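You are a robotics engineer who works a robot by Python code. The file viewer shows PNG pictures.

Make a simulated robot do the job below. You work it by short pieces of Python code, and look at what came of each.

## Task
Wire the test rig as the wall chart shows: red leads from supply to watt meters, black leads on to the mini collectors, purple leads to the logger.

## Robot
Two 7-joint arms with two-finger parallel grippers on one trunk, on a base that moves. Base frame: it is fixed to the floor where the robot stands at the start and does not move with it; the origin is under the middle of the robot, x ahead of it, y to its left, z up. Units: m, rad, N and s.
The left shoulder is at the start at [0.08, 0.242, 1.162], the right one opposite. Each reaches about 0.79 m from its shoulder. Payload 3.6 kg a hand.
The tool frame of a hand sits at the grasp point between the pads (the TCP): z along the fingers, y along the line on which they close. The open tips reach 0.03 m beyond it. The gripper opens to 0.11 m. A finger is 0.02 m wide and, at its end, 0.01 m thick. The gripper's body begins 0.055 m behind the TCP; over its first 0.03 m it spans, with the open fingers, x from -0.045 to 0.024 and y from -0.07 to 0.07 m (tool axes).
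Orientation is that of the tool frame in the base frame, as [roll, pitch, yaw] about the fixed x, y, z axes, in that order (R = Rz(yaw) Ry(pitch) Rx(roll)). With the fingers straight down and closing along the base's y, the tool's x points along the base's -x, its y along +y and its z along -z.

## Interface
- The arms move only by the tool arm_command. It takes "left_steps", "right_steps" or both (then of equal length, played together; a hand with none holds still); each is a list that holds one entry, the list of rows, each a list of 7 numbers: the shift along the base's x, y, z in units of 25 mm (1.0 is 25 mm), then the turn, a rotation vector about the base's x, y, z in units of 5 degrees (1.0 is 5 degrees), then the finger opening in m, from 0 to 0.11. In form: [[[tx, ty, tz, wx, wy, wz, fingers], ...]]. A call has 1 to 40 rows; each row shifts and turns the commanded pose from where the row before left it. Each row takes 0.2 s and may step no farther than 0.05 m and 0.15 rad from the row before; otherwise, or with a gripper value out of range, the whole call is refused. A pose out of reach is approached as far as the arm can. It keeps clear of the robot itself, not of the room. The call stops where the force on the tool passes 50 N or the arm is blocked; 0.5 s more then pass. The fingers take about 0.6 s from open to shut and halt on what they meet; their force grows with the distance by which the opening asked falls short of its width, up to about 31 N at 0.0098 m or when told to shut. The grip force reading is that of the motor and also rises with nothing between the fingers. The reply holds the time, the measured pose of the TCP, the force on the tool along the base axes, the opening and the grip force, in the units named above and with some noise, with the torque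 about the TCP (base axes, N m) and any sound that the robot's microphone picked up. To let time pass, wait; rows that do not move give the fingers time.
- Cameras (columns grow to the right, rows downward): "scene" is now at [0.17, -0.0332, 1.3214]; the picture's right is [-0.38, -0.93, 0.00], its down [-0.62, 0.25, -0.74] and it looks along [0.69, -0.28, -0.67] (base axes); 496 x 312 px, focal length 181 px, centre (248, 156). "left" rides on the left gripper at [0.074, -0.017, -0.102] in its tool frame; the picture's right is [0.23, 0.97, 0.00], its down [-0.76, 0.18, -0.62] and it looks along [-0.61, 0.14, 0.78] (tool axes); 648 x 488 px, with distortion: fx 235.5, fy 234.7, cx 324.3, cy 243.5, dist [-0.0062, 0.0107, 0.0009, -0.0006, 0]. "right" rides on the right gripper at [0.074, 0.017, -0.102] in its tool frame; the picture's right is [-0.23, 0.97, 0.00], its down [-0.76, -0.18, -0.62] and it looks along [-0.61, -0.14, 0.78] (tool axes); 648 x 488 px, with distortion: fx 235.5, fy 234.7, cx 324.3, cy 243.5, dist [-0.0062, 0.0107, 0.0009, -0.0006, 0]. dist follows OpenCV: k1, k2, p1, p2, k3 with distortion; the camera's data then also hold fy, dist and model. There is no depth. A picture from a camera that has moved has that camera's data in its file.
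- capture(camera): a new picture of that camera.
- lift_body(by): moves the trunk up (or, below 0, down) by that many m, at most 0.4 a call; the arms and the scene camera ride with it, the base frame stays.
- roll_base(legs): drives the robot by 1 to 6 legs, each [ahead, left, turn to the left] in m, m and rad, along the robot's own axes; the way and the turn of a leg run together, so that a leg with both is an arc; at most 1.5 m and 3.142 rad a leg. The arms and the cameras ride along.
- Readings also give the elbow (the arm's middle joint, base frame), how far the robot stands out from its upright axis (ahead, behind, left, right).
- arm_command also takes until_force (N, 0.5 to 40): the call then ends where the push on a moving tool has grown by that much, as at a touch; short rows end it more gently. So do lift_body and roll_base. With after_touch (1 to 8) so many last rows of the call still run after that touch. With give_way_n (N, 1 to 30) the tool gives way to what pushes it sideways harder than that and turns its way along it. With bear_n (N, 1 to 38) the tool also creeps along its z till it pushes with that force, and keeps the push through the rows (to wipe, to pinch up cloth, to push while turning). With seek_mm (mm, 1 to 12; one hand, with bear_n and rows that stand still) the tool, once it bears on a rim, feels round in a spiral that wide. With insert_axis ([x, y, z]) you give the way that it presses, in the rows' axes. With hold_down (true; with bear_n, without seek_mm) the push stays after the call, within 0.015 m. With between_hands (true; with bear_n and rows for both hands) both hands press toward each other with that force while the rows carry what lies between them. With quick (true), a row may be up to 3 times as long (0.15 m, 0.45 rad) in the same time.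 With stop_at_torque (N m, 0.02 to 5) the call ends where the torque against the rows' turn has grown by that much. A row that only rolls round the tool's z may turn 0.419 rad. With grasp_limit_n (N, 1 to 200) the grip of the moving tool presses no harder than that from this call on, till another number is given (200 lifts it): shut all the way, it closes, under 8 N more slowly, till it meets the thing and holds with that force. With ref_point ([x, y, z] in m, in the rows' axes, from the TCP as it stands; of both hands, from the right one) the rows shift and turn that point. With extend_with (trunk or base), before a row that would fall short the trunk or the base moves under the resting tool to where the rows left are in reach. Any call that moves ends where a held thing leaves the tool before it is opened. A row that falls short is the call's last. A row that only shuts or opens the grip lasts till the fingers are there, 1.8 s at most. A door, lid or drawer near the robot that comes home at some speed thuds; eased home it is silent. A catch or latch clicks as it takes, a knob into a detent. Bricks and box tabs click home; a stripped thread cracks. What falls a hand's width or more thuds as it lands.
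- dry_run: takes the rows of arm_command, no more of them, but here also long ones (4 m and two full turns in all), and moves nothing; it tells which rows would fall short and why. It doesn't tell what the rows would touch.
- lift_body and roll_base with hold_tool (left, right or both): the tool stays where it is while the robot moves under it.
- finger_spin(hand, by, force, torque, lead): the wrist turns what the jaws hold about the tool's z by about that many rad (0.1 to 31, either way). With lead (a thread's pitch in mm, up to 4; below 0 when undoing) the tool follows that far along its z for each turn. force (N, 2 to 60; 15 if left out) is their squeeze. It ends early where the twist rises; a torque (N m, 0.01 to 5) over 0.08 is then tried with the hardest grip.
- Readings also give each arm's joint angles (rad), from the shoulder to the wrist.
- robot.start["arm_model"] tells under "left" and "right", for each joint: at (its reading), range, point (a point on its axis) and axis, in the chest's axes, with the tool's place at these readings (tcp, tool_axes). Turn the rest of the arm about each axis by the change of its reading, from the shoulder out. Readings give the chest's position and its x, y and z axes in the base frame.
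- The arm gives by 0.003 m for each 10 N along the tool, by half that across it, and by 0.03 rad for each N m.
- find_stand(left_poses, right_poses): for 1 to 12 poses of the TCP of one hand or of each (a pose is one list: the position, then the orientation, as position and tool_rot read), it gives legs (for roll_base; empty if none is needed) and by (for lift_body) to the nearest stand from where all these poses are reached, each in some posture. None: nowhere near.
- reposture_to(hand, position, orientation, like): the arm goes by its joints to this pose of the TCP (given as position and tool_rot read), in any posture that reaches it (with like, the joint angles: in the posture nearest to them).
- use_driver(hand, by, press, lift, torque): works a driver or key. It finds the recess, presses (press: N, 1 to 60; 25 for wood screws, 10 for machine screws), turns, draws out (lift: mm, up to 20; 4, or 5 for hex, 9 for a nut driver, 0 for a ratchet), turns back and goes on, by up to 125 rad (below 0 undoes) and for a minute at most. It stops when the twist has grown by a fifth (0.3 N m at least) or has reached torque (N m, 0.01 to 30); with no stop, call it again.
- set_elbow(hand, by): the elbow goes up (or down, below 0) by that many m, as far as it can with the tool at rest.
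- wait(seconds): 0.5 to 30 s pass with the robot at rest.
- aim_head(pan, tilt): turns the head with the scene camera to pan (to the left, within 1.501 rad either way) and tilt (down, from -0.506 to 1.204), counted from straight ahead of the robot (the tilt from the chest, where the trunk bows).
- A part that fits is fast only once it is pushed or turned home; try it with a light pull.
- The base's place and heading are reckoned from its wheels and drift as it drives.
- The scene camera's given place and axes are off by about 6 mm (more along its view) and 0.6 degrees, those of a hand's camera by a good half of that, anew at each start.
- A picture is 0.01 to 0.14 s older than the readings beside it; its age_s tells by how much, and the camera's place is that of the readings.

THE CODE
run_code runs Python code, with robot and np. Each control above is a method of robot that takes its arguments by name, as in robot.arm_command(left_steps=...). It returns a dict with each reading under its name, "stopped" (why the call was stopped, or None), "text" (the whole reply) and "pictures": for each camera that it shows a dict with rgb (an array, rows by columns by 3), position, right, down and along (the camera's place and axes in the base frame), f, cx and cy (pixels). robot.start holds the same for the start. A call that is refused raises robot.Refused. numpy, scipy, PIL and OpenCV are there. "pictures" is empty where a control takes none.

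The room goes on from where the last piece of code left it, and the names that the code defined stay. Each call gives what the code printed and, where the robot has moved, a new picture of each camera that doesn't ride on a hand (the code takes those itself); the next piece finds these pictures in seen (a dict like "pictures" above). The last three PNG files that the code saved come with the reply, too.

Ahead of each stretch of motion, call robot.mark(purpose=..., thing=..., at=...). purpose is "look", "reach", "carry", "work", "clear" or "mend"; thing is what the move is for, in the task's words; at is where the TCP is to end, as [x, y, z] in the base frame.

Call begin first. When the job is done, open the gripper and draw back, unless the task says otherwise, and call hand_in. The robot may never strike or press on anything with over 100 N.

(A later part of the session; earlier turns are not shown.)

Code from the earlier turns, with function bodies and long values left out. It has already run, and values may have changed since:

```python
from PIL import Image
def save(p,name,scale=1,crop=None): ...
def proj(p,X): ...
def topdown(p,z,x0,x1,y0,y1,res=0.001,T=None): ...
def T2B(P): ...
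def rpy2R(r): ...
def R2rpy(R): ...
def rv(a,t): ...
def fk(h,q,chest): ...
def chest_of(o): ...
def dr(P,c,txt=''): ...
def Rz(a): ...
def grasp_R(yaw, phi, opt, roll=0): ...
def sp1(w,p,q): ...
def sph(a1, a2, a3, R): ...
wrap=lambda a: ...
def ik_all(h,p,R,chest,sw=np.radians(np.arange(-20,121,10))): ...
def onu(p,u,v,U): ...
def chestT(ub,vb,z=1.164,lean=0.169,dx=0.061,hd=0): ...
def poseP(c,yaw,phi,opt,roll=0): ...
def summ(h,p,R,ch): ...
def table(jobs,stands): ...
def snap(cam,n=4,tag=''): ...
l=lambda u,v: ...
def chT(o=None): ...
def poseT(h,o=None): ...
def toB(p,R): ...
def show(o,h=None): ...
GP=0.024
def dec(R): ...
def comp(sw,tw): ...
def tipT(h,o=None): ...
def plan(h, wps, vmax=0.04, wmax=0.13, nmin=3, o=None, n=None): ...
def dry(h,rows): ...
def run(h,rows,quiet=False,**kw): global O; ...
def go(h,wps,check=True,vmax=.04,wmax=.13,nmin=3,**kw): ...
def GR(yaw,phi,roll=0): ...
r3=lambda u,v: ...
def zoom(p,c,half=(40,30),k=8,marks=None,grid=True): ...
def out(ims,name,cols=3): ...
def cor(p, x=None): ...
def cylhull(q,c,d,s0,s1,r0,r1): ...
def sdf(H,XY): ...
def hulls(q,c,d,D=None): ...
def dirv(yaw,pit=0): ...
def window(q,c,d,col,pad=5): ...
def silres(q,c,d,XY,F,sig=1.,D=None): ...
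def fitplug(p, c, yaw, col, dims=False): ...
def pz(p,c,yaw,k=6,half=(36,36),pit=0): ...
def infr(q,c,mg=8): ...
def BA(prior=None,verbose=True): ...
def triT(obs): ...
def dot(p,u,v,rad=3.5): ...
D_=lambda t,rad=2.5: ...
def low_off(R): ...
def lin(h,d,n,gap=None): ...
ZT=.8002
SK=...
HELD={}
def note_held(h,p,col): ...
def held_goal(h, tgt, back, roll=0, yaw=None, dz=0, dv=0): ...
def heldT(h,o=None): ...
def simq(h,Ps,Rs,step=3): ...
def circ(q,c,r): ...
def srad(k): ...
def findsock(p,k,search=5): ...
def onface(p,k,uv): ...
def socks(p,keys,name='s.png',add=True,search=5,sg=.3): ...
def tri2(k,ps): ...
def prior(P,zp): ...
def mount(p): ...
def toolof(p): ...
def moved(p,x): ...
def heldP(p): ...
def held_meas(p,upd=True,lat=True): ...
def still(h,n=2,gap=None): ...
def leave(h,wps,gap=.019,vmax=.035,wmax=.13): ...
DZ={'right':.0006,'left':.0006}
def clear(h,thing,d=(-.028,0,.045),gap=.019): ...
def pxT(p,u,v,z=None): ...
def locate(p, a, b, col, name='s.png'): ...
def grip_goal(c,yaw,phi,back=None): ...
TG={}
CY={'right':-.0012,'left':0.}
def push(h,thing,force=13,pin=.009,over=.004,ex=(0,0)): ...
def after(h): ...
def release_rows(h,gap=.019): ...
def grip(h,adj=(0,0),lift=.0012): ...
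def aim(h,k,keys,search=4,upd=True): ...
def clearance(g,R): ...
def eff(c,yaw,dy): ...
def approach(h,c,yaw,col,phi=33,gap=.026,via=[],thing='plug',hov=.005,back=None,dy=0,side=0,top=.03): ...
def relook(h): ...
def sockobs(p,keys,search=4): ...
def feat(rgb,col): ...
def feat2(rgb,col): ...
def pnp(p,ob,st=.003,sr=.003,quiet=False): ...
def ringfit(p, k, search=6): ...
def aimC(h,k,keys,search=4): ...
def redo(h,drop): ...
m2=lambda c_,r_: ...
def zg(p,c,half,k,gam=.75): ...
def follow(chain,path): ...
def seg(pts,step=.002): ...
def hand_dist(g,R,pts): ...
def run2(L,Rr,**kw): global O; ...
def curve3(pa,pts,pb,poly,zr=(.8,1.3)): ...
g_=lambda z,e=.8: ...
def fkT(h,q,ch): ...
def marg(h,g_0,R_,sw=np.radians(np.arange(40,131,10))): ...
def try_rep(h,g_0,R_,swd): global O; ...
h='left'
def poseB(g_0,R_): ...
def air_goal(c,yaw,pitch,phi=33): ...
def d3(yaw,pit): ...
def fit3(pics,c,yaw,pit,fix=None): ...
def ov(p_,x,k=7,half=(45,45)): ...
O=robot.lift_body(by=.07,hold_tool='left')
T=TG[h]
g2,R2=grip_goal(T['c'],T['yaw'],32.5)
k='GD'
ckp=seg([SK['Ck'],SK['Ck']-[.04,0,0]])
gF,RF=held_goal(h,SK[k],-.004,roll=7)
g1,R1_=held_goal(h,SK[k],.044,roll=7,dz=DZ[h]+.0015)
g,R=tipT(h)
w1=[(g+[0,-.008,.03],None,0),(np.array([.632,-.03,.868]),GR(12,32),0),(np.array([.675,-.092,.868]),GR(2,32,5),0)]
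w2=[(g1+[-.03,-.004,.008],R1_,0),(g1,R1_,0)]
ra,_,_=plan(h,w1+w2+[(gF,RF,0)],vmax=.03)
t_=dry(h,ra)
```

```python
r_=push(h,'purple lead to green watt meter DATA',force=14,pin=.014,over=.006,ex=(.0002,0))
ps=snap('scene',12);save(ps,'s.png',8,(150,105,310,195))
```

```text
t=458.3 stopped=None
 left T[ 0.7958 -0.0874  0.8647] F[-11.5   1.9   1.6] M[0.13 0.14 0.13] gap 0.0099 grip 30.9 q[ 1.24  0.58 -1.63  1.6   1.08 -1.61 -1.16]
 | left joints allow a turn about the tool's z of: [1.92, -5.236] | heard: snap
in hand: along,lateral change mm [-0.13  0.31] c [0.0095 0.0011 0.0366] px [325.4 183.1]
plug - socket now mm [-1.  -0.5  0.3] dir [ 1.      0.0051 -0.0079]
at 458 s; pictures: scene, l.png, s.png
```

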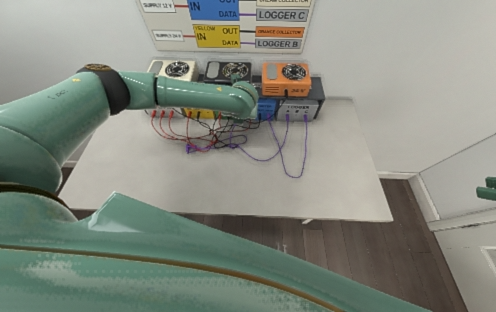

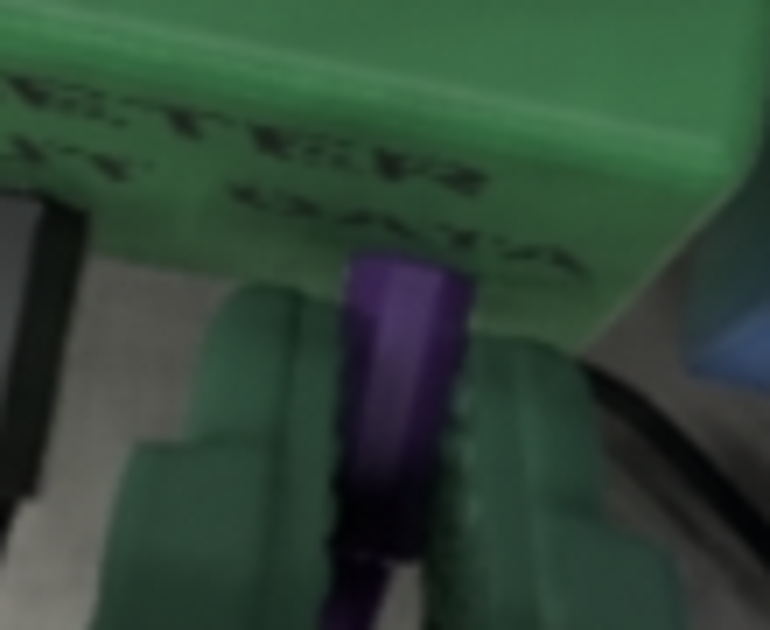

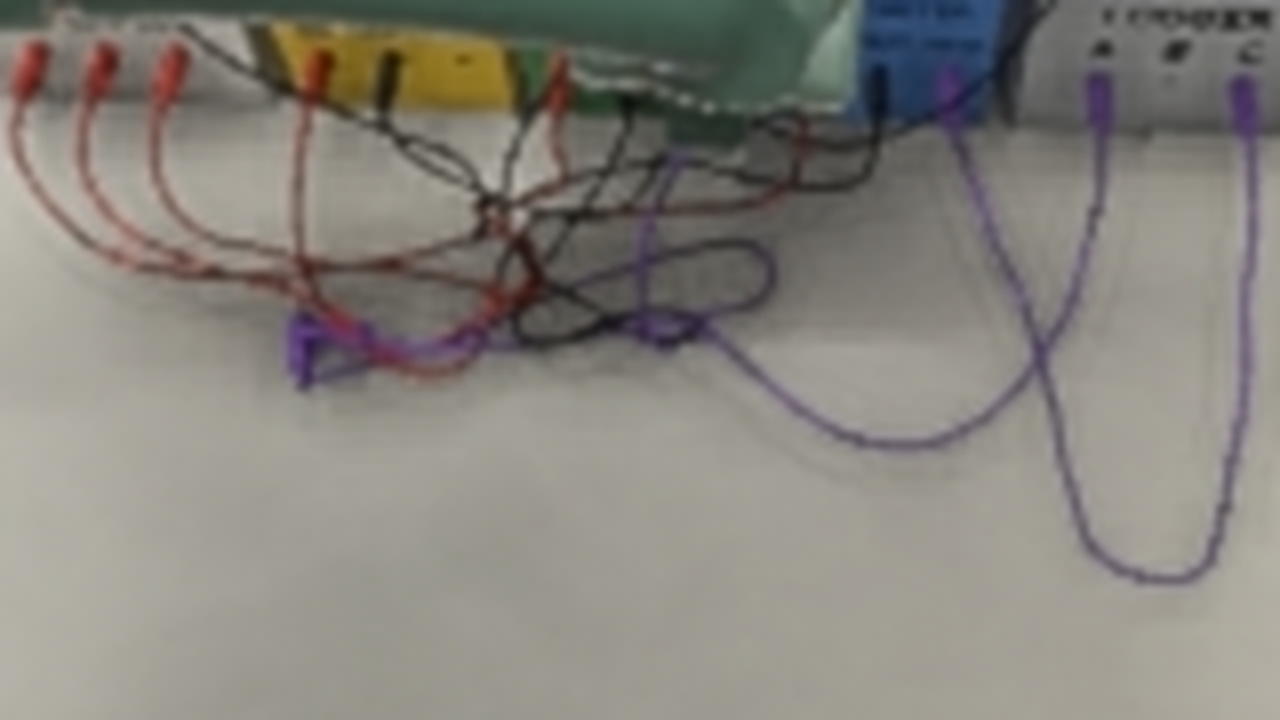

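```python
clear(h,'purple lead in green watt meter DATA',d=(-.03,-.003,.045),gap=.018)
w=[(np.array([.70,-.075,.915]),GR(3,30),.022),(np.array([.64,.0,.90]),GR(12,27),.022),(np.array([.625,.065,.865]),GR(18,26),.022)]
rows,Ps,Rs=plan(h,w,vmax=.035);t_=dry(h,rows);print(len(rows),t_[:200])
if t_.startswith('every'):
    robot.mark(purpose='reach',thing='purple lead',at=T2B(Ps[-1]).tolist());run(h,rows)
    pl=snap(h,10);ps=snap('scene',10);save(pl,'l.png',2);save(ps,'s.png',8,(150,105,310,195))
```

```text
t=461.1 stopped=None
 left T[ 0.771  -0.0918  0.912 ] F[ 1.1  0.1 -0.2] M[-0.01  0.05 -0.03] gap 0.0179 grip 0.1 q[ 1.3   0.63 -1.61  1.79  1.19 -1.78 -1.05]
 | left joints allow a turn about the tool's z of: [2.094, -5.061]
10 every row is in reach
t=463.4 stopped=None
 left T[0.613  0.0629 0.885 ] F[-0.9  0.2 -0.9] M[ 0.   -0.03 -0.01] gap 0.0219 grip 0.1 q[ 1.08  1.14 -1.71  2.4   1.05 -1.84 -0.52]
 | left joints allow a turn about the tool's z of: [2.793, -3.665]
at 463 s; pictures: scene, l.png, s.png
```

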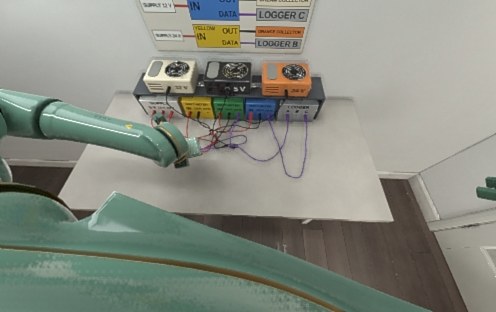

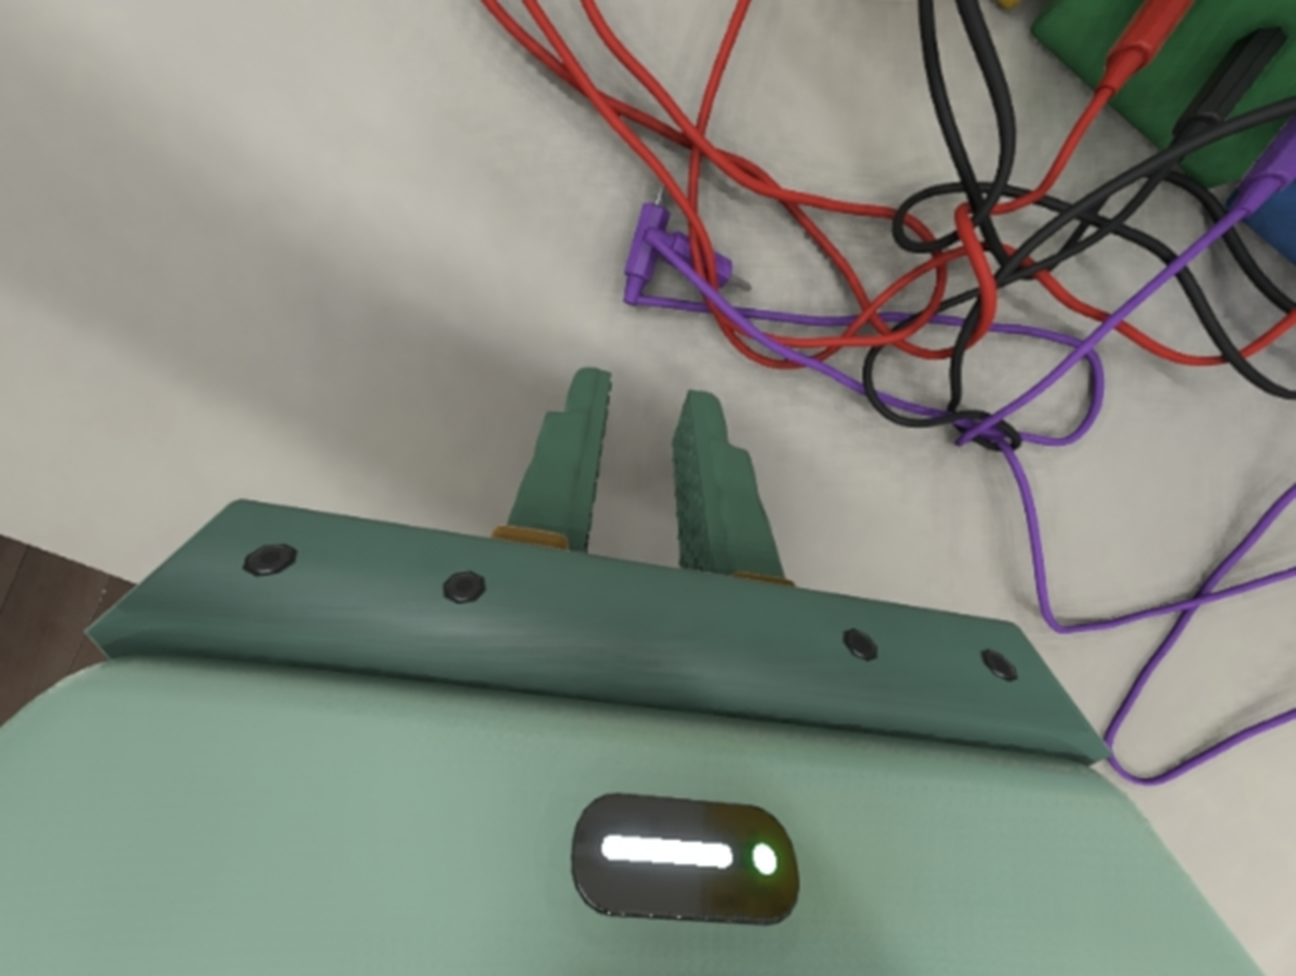

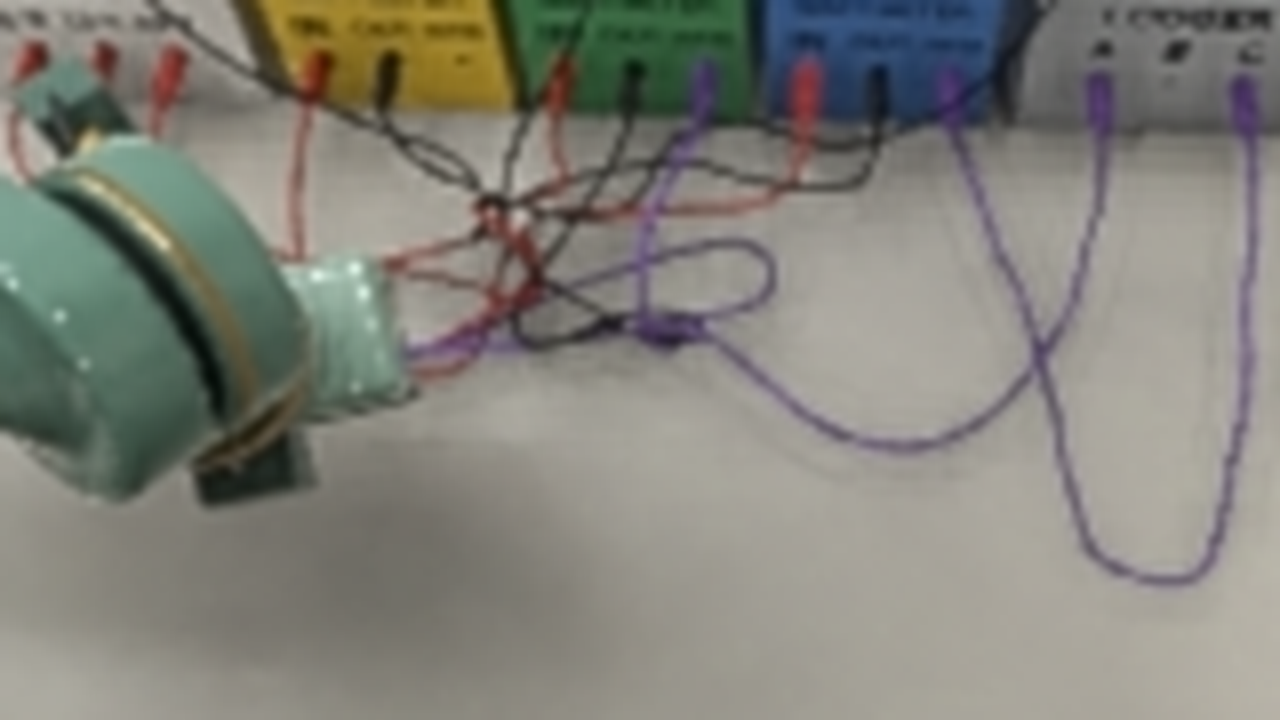

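```python
out([g_(zoom(pl,(345,135),(50,50),9))],'l.png');out([g_(zoom(pl,(485,190),(75,55),8),.65)],'r.png')
td=topdown(cor(pl),.808,.58,.80,-.20,.16,res=.0003);Image.fromarray(td).save('s.png')
cB,yB=None,None
A,B=pxT(pl,328,103),pxT(pl,315,150);fB=fitplug(pl,A,np.arctan2(*(A-B)[1::-1]),'P');print('B',A,B,fB[0],np.degrees(fB[1]))
def L_(pts,z=.803): P=np.array([pxT(pl,*a,z) for a in pts]);return P.round(3),np.linalg.norm(np.diff(P,axis=0),axis=1).sum().round(3)
print(L_([(316,150),(350,154),(400,160),(450,159),(500,163),(535,170),(548,182),(548,200),(541,216),(528,221),(510,218),(490,211)]))
print(L_([(326,117),(350,143),(380,168),(410,185),(440,199),(490,211)],.82))
```

```text
B [0.6943 0.0924 0.8055] [0.6594 0.0842 0.8055] [0.6932 0.0922 0.8055] 13.140612207867495
(array([[ 0.66 ,  0.084,  0.803],
       [ 0.672,  0.058,  0.803],
       [ 0.69 ,  0.019,  0.803],
       [ 0.713, -0.019,  0.803],
       [ 0.735, -0.061,  0.803],
       [ 0.747, -0.095,  0.803],
       [ 0.746, -0.113,  0.803],
       [ 0.733, -0.125,  0.803],
       [ 0.719, -0.129,  0.803],
       [ 0.708, -0.12 ,  0.803],
       [ 0.702, -0.102,  0.803],
       [ 0.697, -0.081,  0.803]]), np.float64(0.304))
(array([[ 0.681,  0.088,  0.82 ],
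       [ 0.675,  0.064,  0.82 ],
       [ 0.671,  0.034,  0.82 ],
       [ 0.673,  0.006,  0.82 ],
       [ 0.677, -0.022,  0.82 ],
       [ 0.691, -0.067,  0.82 ]]), np.float64(0.159))
at 463 s; pictures: l.png, r.png, s.png
```

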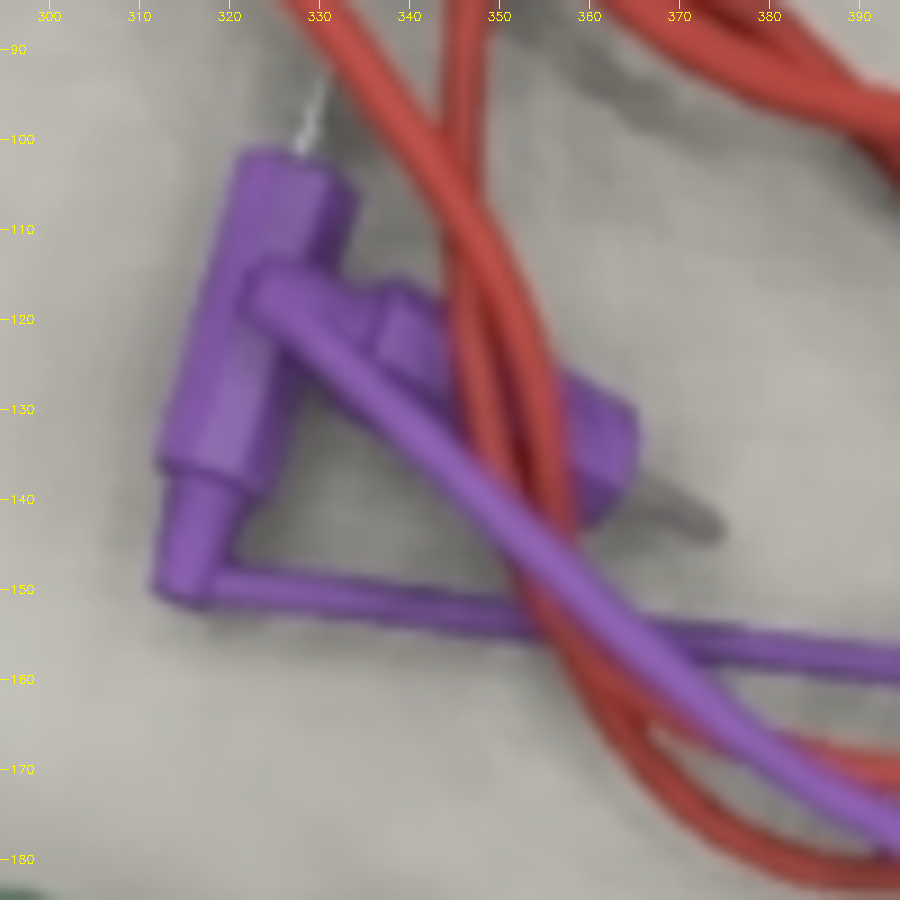

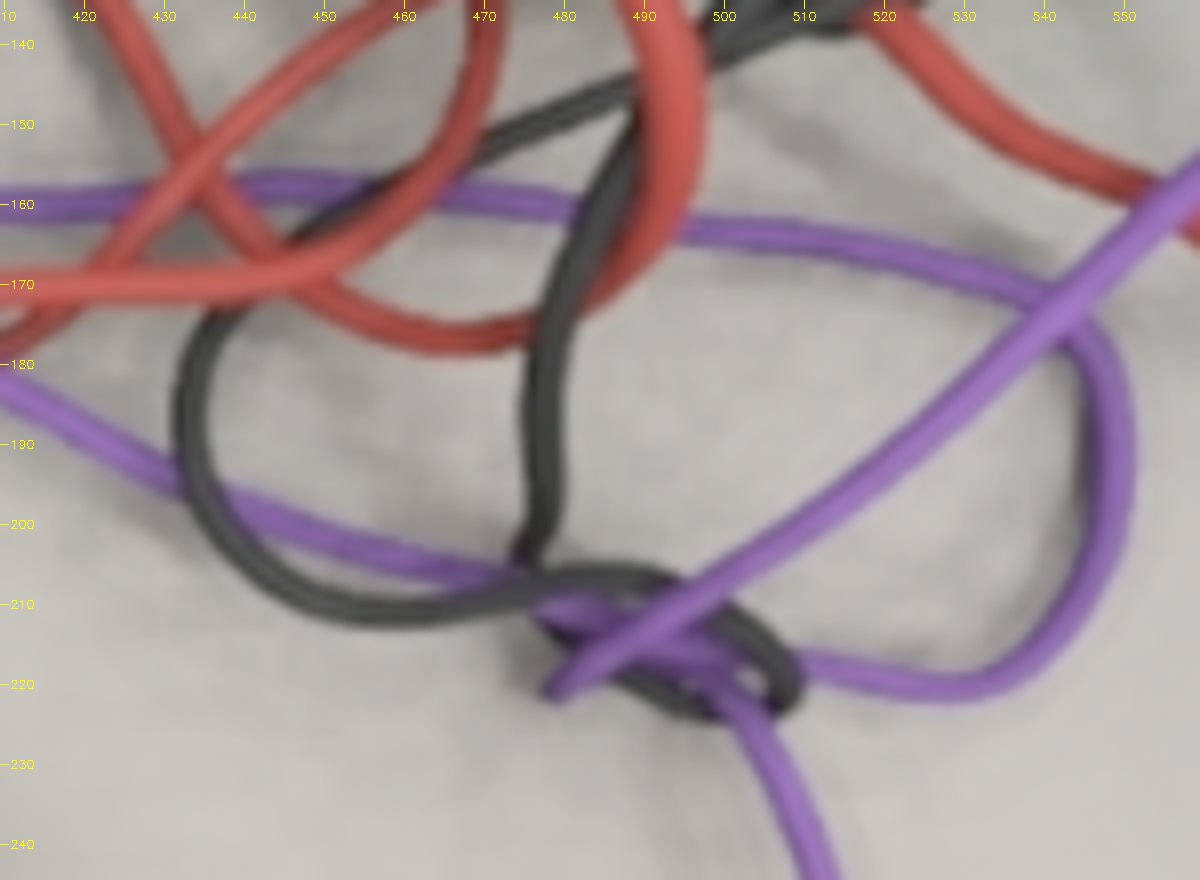

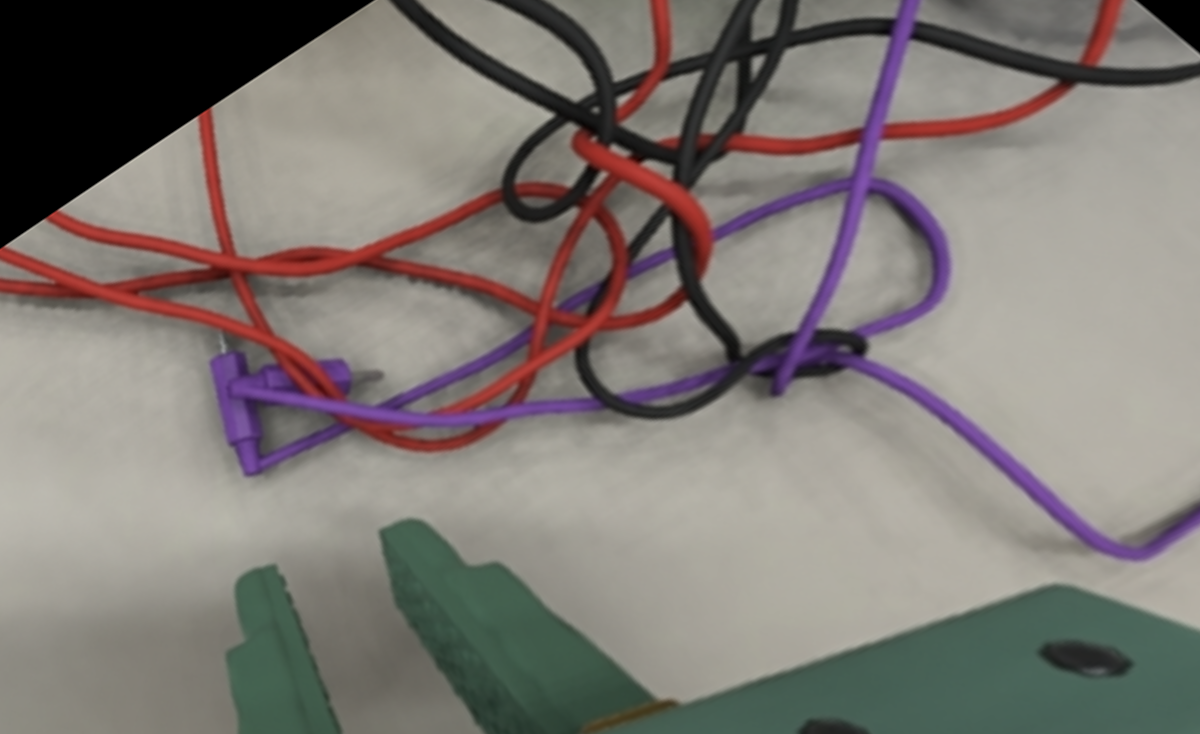

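```python
for z in(.812,.817,.825,.835): print(z,'rear',pxT(pl,324,117,z).round(4),'cone',pxT(pl,338,122,z).round(4),'cord',pxT(pl,340,131,z).round(4),'red',pxT(pl,336,95,z).round(4),pxT(pl,347,120,z).round(4))
shC=pxT(pl,362,136,.806);rC=pxT(pl,324,117,.8145);print(shC,np.degrees(np.arctan2(*(shC-rC)[1::-1])))
Rc=GR(-84,12);gC=np.array([rC[0]-.0005,rC[1]-.002,0]);gC[2]=.8125-low_off(Rc);print(gC)
w=[(np.array([.645,.085,.875]),GR(-30,18),.016,-1),(gC+[-.004,.002,.04],GR(-80,12),.016,-1),(gC+[0,0,.028],Rc,.016)]
rows,Ps,Rs=plan(h,w,vmax=.03);t_=dry(h,rows);print(len(rows),t_[:200])
if t_.startswith('every'):
    robot.mark(purpose='reach',thing='purple lead',at=T2B(gC-GP*Rc[:,2]).tolist());run(h,rows)
    p=snap(h,8);t,R=toolof(p);dzz=.8125-((t+GP*R[:,2])[2]+low_off(R));q=cor(p)
    marks=[proj(q,np.array([t+R@[sx*.01,CY[h]+s*(.008+w_),.03]+[0,0,dzz] for sx,w_ in[(-1,0),(1,0),(1,.01),(-1,.01),(-1,0)]])) for s in(-1,1)]
    out([g_(zoom(p,(322,185),(65,60),8,marks))],'r.png');save(p,'l.png',2)
```

```text
0.812 rear [0.6822 0.0898 0.812 ] cone [0.6848 0.079  0.812 ] cord [0.6801 0.0744 0.812 ] red [0.6999 0.0896 0.812 ] [0.6896 0.0738 0.812 ]
0.817 rear [0.6807 0.0895 0.817 ] cone [0.6833 0.079  0.817 ] cord [0.6787 0.0745 0.817 ] red [0.6979 0.0894 0.817 ] [0.688  0.0739 0.817 ]
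0.825 rear [0.6784 0.0891 0.825 ] cone [0.6808 0.079  0.825 ] cord [0.6765 0.0747 0.825 ] red [0.6949 0.089  0.825 ] [0.6853 0.0742 0.825 ]
0.835 rear [0.6754 0.0886 0.835 ] cone [0.6777 0.079  0.835 ] cord [0.6736 0.075  0.835 ] red [0.691  0.0885 0.835 ] [0.682  0.0745 0.835 ]
[0.6879 0.0571 0.806 ] -78.78126293044835
[0.681  0.0877 0.8204]
16 left hand would fall short: row 15, 16 (row 15: joint 6, 7 at its end (1 is at the shoulder); short by 0.005 m and 0.035 rad; another posture of the arm reaches the last pose; with extend_with the rob
at 463 s; pictures: scene
```

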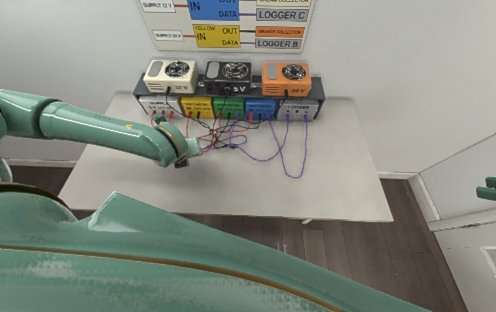

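```python
for yaw,phi in[(-76,12),(-76,20),(-70,12),(-70,20),(-64,12),(-78,28)]:
    Rc=GR(yaw,phi);gC=np.array([rC[0]-.0005,rC[1]-.002,0]);gC[2]=.8125-low_off(Rc)
    w=[(np.array([.645,.085,.875]),GR(-28,18),.016,-1),(gC+[-.004,.002,.04],GR(yaw+4,phi),.016,-1),(gC+[0,0,.028],Rc,.016),(gC,Rc,.016)]
    rows,Ps,Rs=plan(h,w,vmax=.03);print(yaw,phi,dry(h,rows)[:120],marg('left',gC,Rc))
```

```text
-76 12 left hand would fall short: row 14 (row 14: joint 7 at its end (1 is at the shoulder); short by 0.019 m and 0.105 rad; a (40, [0.15, 0.64, 0.11, 2.12, 1.82, -2.44, -2.91], np.float64(0.09))
-76 20 left hand would fall short: row 14, 15, 16 (row 14: joint 6, 7 at its end (1 is at the shoulder); short by 0.02 m and 0. (110, [2.04, 1.44, -2.41, 2.11, 1.7, -0.89, 2.97], np.float64(0.03))
-70 12 every row is in reach (40, [0.14, 0.63, 0.11, 2.13, 1.79, -2.42, -2.82], np.float64(0.18))
-70 20 left hand would fall short: row 13 (row 13: joint 7 at its end (1 is at the shoulder); short by 0.017 m and 0.105 rad; a None
-64 12 every row is in reach (40, [0.13, 0.63, 0.12, 2.15, 1.75, -2.4, -2.73], np.float64(0.27))
-78 28 left hand would fall short: row 13, 14, 15 (row 13: joint 7 at its end (1 is at the shoulder); short by 0.005 m and 0.08 (100, [0.02, 1.46, -0.32, 2.07, 1.8, -0.95, 2.73], np.float64(0.27))
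at 463 s; pictures: scene
```

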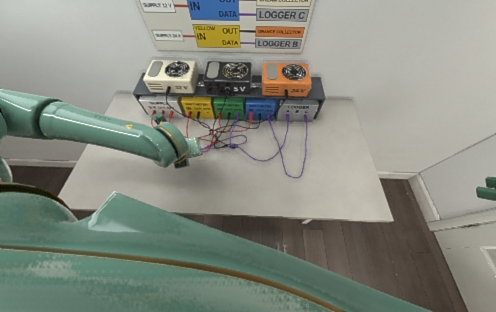

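```python
Rc=GR(-66,10);gC=np.array([rC[0]-.001,rC[1]-.002,0]);gC[2]=.8125-low_off(Rc)
w=[(np.array([.648,.083,.873]),GR(-24,17),.017,-1),(gC+[-.004,.001,.04],GR(-62,10),.017,-1),(gC+[0,0,.028],Rc,.017)]
rows,Ps,Rs=plan(h,w,vmax=.03);t_=dry(h,rows);print(len(rows),t_[:200])
def feet(p,gap,zlow):
    t,R=toolof(p);dzz=zlow-((t+GP*R[:,2])[2]+low_off(R));q=cor(p)
    return [proj(q,np.array([t+R@[sx*.01,CY[h]+s*(gap/2+w_),.03]+[0,0,dzz] for sx,w_ in[(-1,0),(1,0),(1,.01),(-1,.01),(-1,0)]])) for s in(-1,1)]
if t_.startswith('every'):
    robot.mark(purpose='reach',thing='purple lead',at=T2B(gC-GP*Rc[:,2]).tolist());run(h,rows)
    p=snap(h,8);out([g_(zoom(p,(322,185),(65,60),8,feet(p,.017,.8125)))],'r.png');save(p,'l.png',2)
```

```text
14 every row is in reach
t=466.6 stopped=None
 left T[0.6793 0.0907 0.872 ] F[-0.4 -0.4  0.1] M[ 0.   -0.01  0.01] gap 0.0174 grip 0.0 q[ 1.28  1.29 -1.72  1.99  1.56 -1.14 -2.91]
 | left joints allow a turn about the tool's z of: [0.0, -5.76]
at 467 s; pictures: scene, r.png, l.png
```

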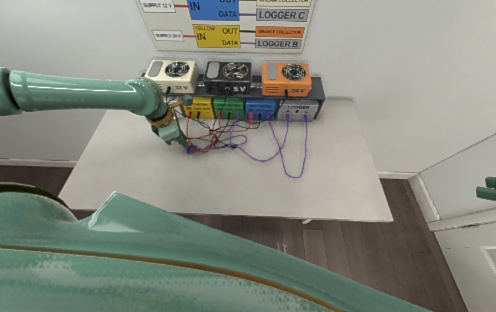

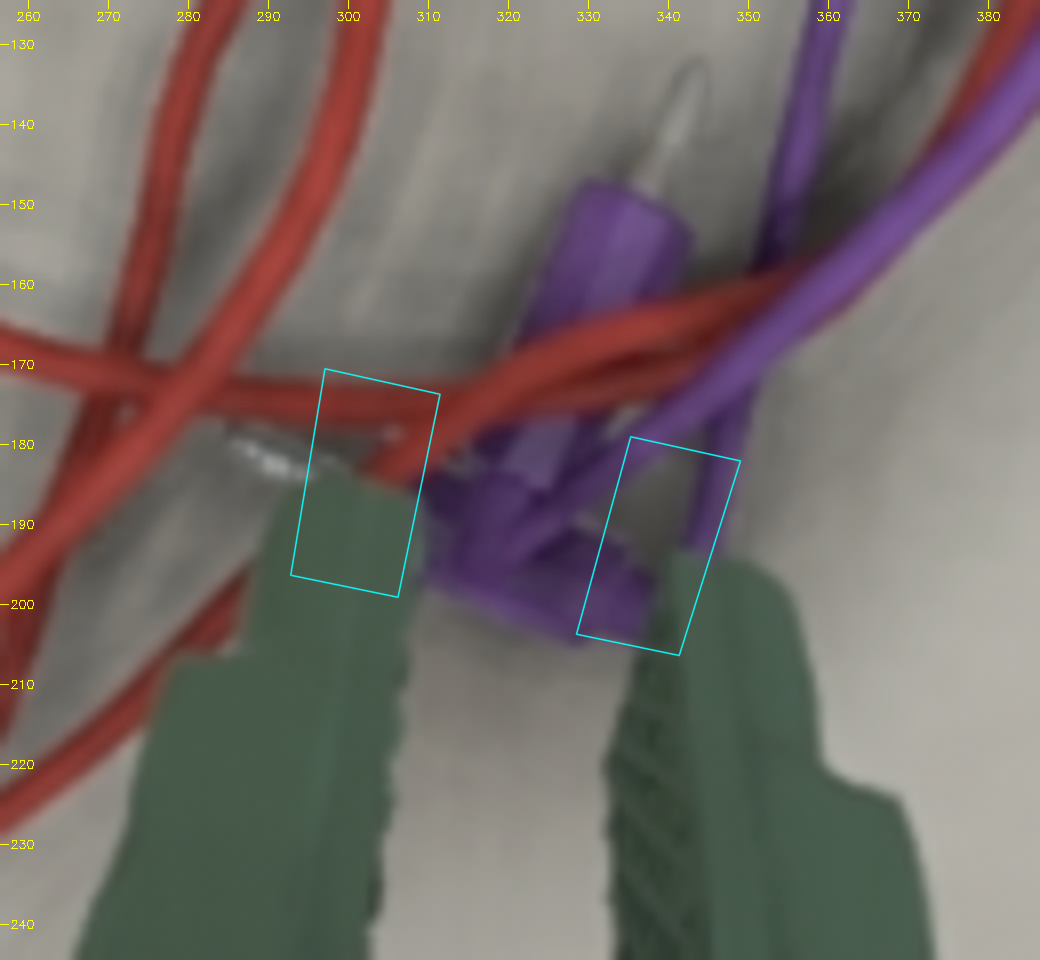

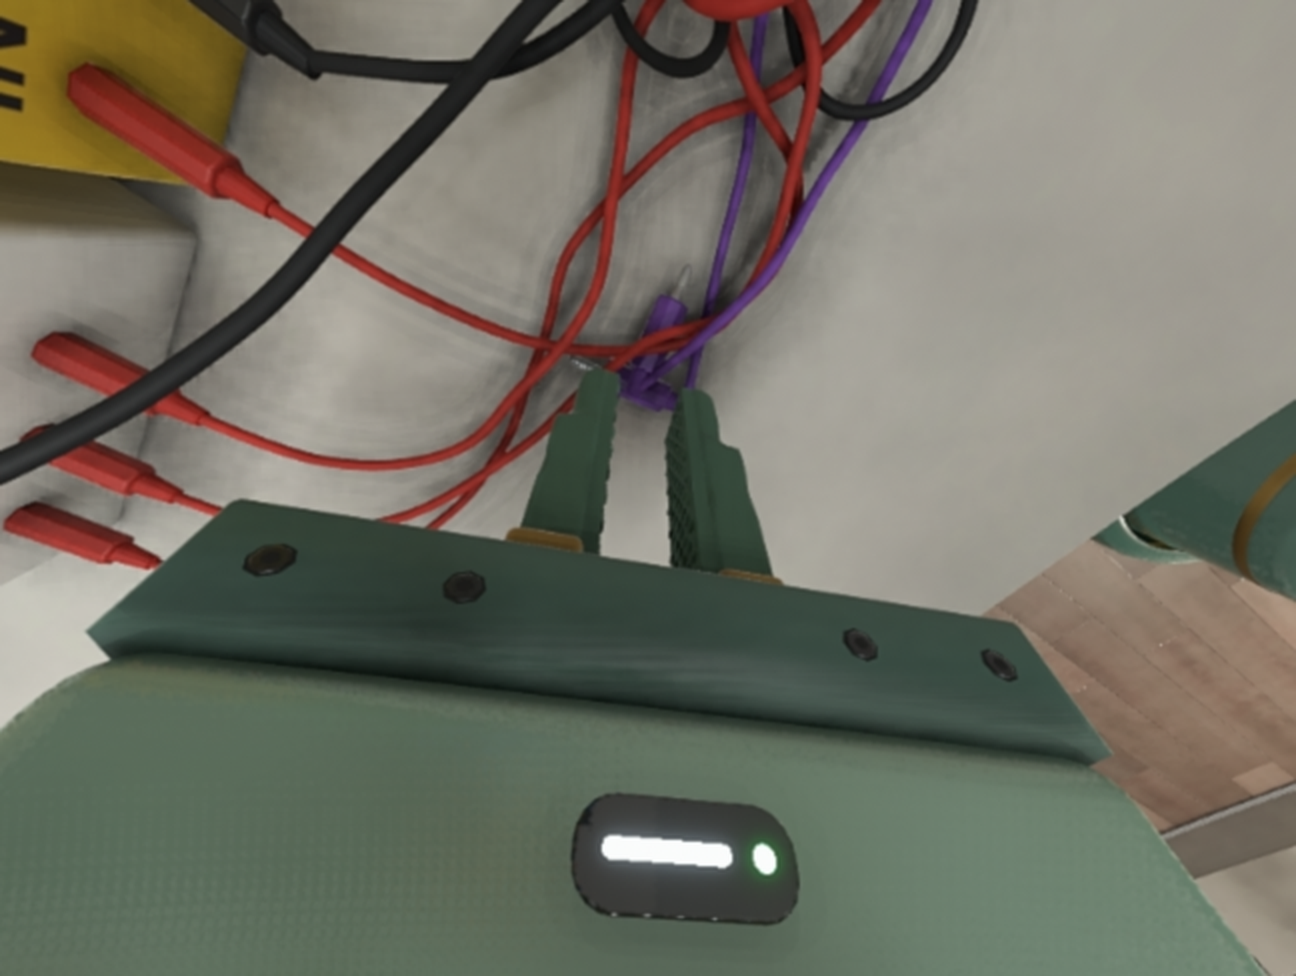

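```python
t,R=toolof(p);dzz=.8118-((t+GP*R[:,2])[2]+low_off(R));b=-dirv(np.radians(-66))*.001
rows=lin(h,[b[0],b[1],dzz+.008],5)+lin(h,[0,0,-.008],6)
run(h,rows,until_force=3);print(tipT(h)[0][2]+low_off(R))
p0=snap(h,4);run(h,still(h,1,0.));p=snap(h,6)
out([g_(zoom(p_,(322,185),(45,55),7)) for p_ in(p0,p)],'r.png')
```

```text
t=469.6 stopped=stopped in row 11 (left hand): the force on the tool changed by as much as was asked; the commanded pose now lies on the row's line, as far along as the tool got
 left T[0.6788 0.0906 0.8445] F[0.6 0.4 2.3] M[-0.01 -0.04  0.03] gap 0.0175 grip 1.0 q[ 1.23  1.25 -1.73  1.94  1.49 -1.07 -2.92]
 | left joints allow a turn about the tool's z of: [0.0, -5.934] | stopped in row 11 (left hand): the force on the tool changed by as much as was asked; the commanded pose now lies on the row's line, as far along as the tool got
0.813212558722537
t=470.2 stopped=None
 left T[0.6786 0.0923 0.8438] F[ 0.2 -0.   0.5] M[-0.01  0.01  0.01] gap 0.0 grip 22.0 q[ 1.23  1.25 -1.73  1.94  1.49 -1.06 -2.93]
 | left joints allow a turn about the tool's z of: [0.0, -5.934]
at 470 s; pictures: scene, r.png
```

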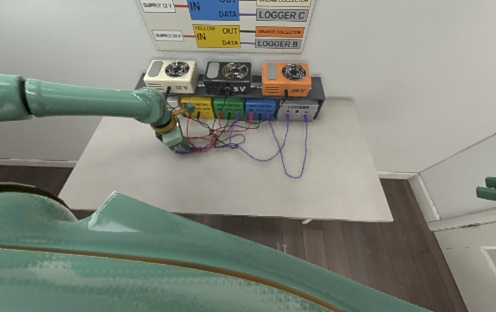

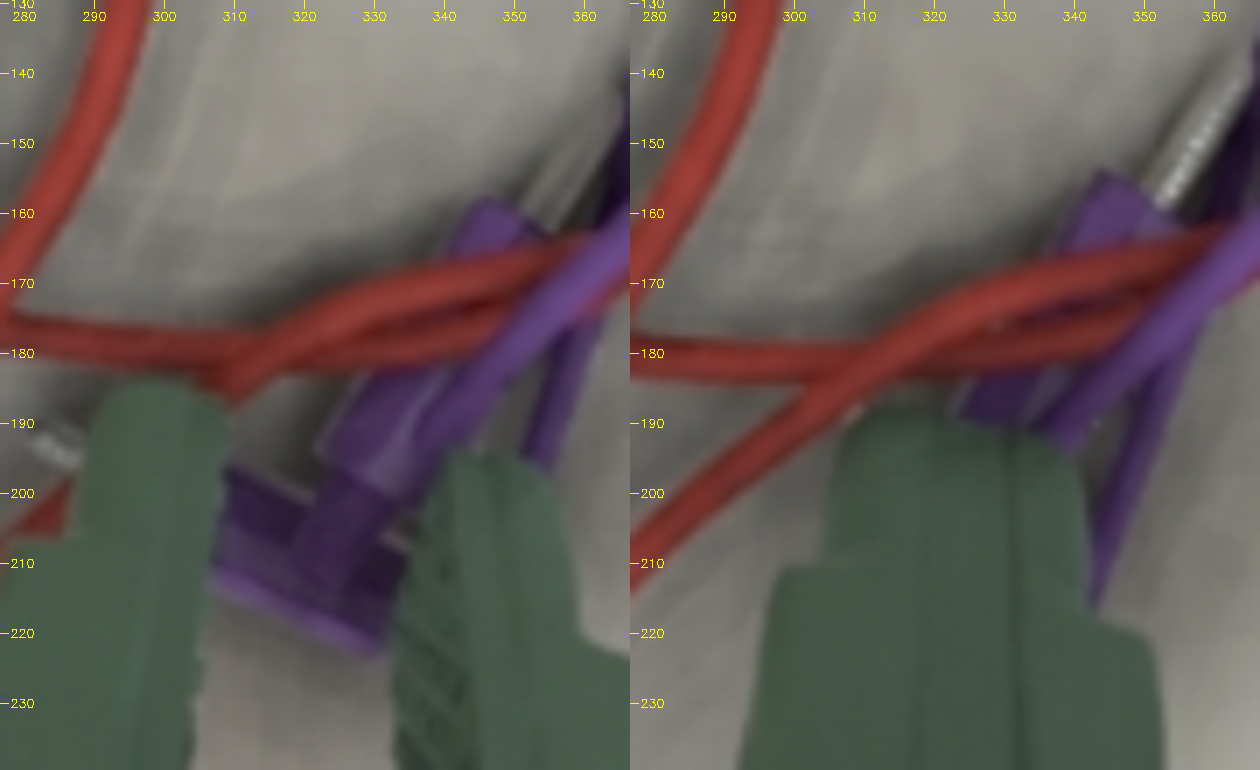

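```python
robot.mark(purpose='mend',thing='purple lead',at=T2B(poseT(h)[0]+[0,0,.004]).tolist())
run(h,lin(h,[0,0,.004],1,.012)+still(h,1,.02))
p=snap(h,8);ps=snap('scene',8);out([g_(zoom(p,(325,185),(60,60),8))],'r.png');out([g_(zoom(ps,(195,148),(30,20),18))],'s.png')
```

```text
t=470.9 stopped=None
 left T[0.6774 0.0912 0.8483] F[0.5 0.1 0. ] M[ 0.01 -0.01 -0.04] gap 0.0197 grip 0.0 q[ 1.23  1.26 -1.73  1.95  1.5  -1.08 -2.92]
 | left joints allow a turn about the tool's z of: [0.0, -5.934]
at 471 s; pictures: scene, r.png, s.png
```

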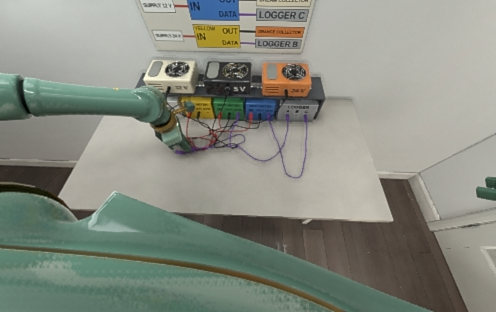

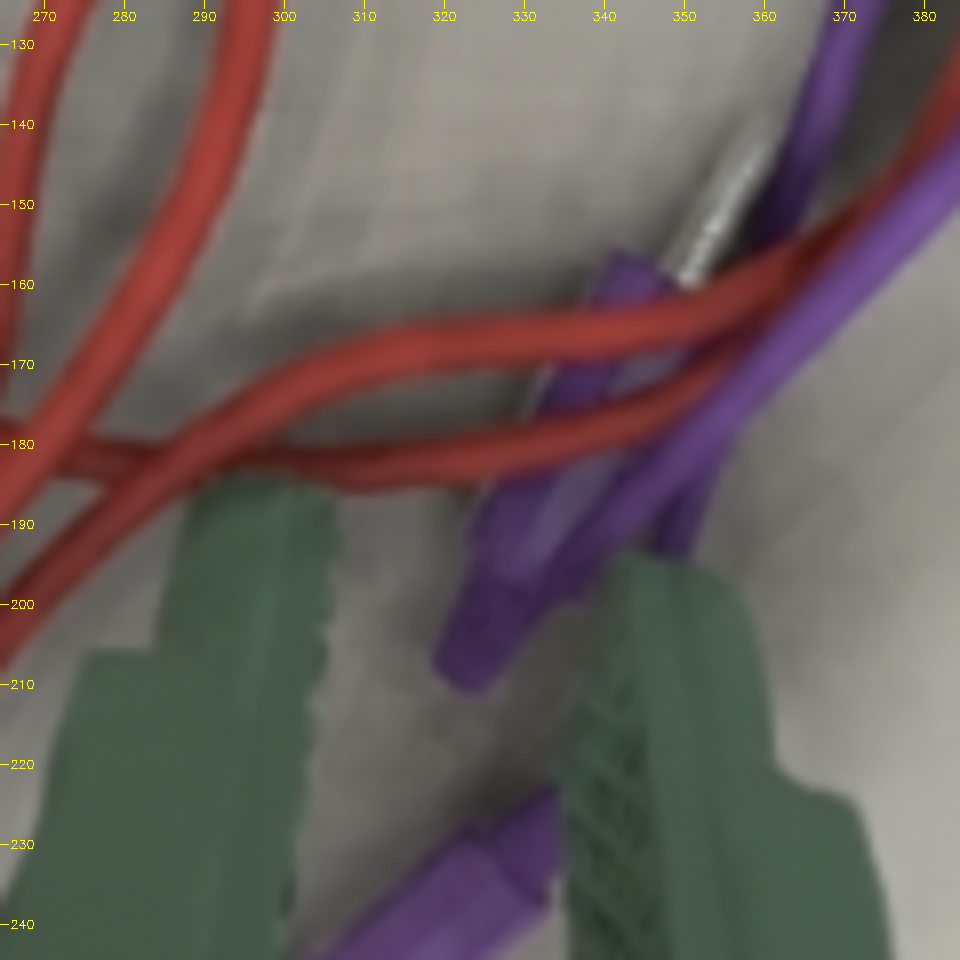

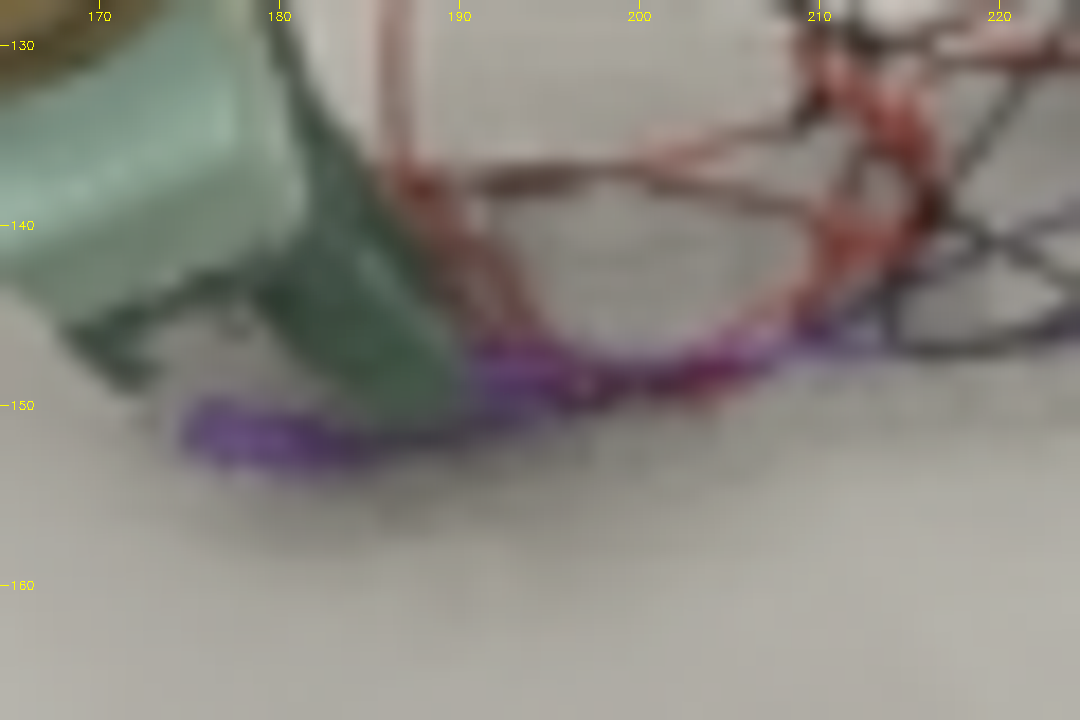

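```python
t,R=toolof(p);g=t+GP*R[:,2];cone=pxT(p,326,200);body=pxT(p,329,194);sh=pxT(p,348,160);print(cone,body,sh,g,np.degrees(np.arctan2(*(sh-cone)[1::-1])))
lat=(body-g)@R[:,1]-CY[h];print('lat',lat,'along',(body-g)@dirv(np.radians(-66)))
d=R[:,1]*(lat+.003);d[2]=0;dzz=.8012-(g[2]+low_off(R))
robot.mark(purpose='reach',thing='purple lead',at=T2B(t+d+[0,0,dzz]).tolist())
rows=lin(h,d+[0,0,-.001],1,.024)+lin(h,[0,0,dzz+.007],3,.024)+lin(h,[0,0,-.006],5,.024)
run(h,rows,until_force=3);print(tipT(h)[0][2]+low_off(R))
p0=snap(h,4);run(h,still(h,1,0.));p=snap(h,6)
out([g_(zoom(p_,(322,185),(45,55),7)) for p_ in(p0,p)],'r.png')
```

```text
[0.676  0.0878 0.8055] [0.6769 0.0833 0.8055] [0.6805 0.0592 0.8055] [0.6808 0.0887 0.8233] -81.17491550235404
lat 0.004951510810823613 along 0.003368294258594807
t=473.2 stopped=None
 left T[0.6724 0.089  0.8335] F[0.1 0.4 0.2] M[-0.03 -0.01 -0.01] gap 0.024 grip 0.0 q[ 1.2   1.24 -1.74  1.94  1.45 -1.04 -2.9 ]
 | left joints allow a turn about the tool's z of: [0.0, -5.934]
0.8022009378390924
t=473.8 stopped=None
 left T[0.6727 0.089  0.8331] F[ 0.2 -0.6  0. ] M[ 0.01 -0.02  0.02] gap 0.0104 grip 30.7 q[ 1.2   1.24 -1.74  1.94  1.45 -1.04 -2.9 ]
 | left joints allow a turn about the tool's z of: [0.0, -5.934]
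at 474 s; pictures: scene, r.png
```

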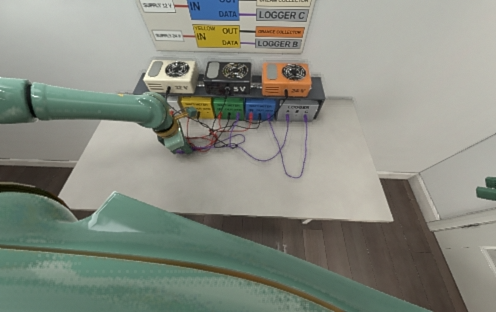

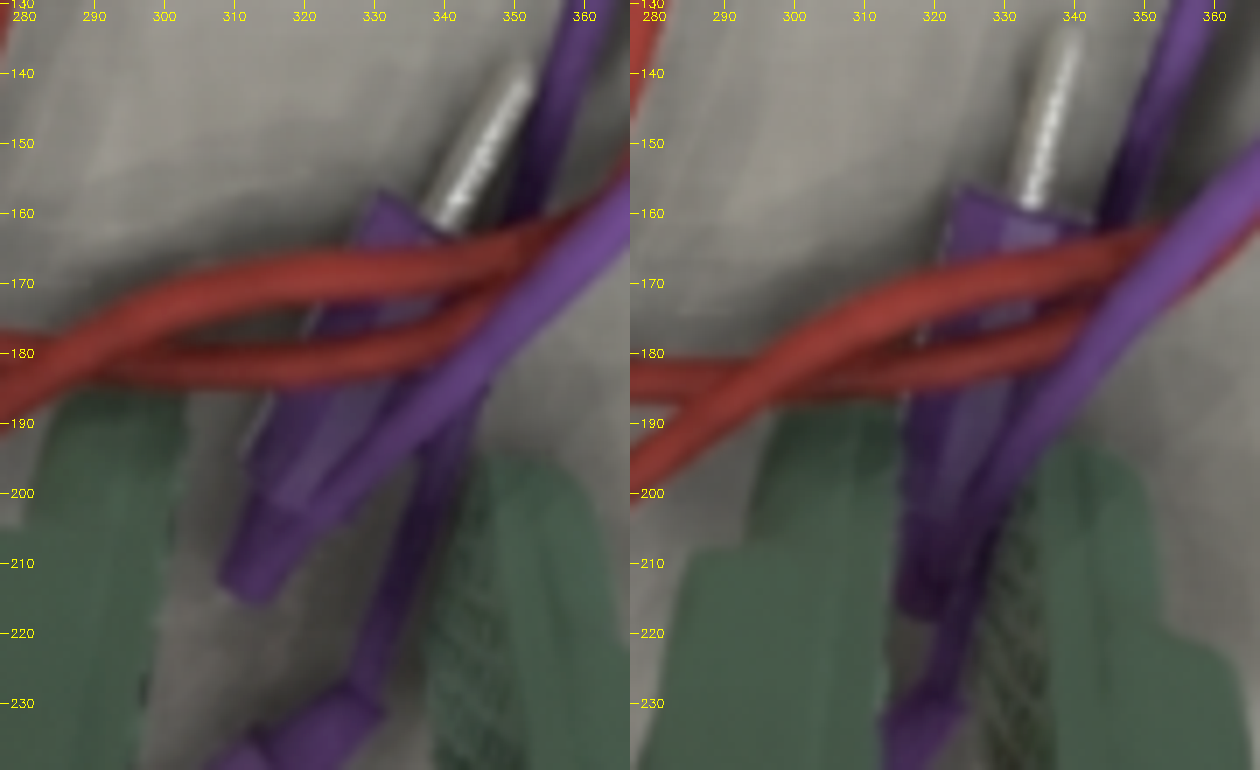

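```python
g,R=tipT(h);Rs_=GR(22,10);gS=np.array([.612,.052,0]);gS[2]=ZT-low_off(Rs_)
w=[(g+[-.004,.002,.009],None,0.),(g+[-.028,.006,.02],GR(-55,10),0.),(np.array([.622,.07,.832]),GR(-15,10),0.),(gS+[0,0,.009],Rs_,0.)]
rows,Ps,Rs=plan(h,w,vmax=.02);t_=dry(h,rows);print(len(rows),t_[:200])
if t_.startswith('every'):
    robot.mark(purpose='mend',thing='purple lead',at=T2B(gS-GP*Rs_[:,2]).tolist());run(h,rows)
    p=snap(h,6);save(p,'l.png',2)
```

```text
15 every row is in reach
t=477.1 stopped=None
 left T[0.6081 0.0502 0.841 ] F[-0.6  0.4 -0.1] M[ 0.03  0.02 -0.06] gap 0.0104 grip 31.5 q[ 1.09  1.1  -1.7   2.21  1.23 -1.55 -0.72]
 | left joints allow a turn about the tool's z of: [2.269, -3.84]
at 477 s; pictures: scene, l.png
```

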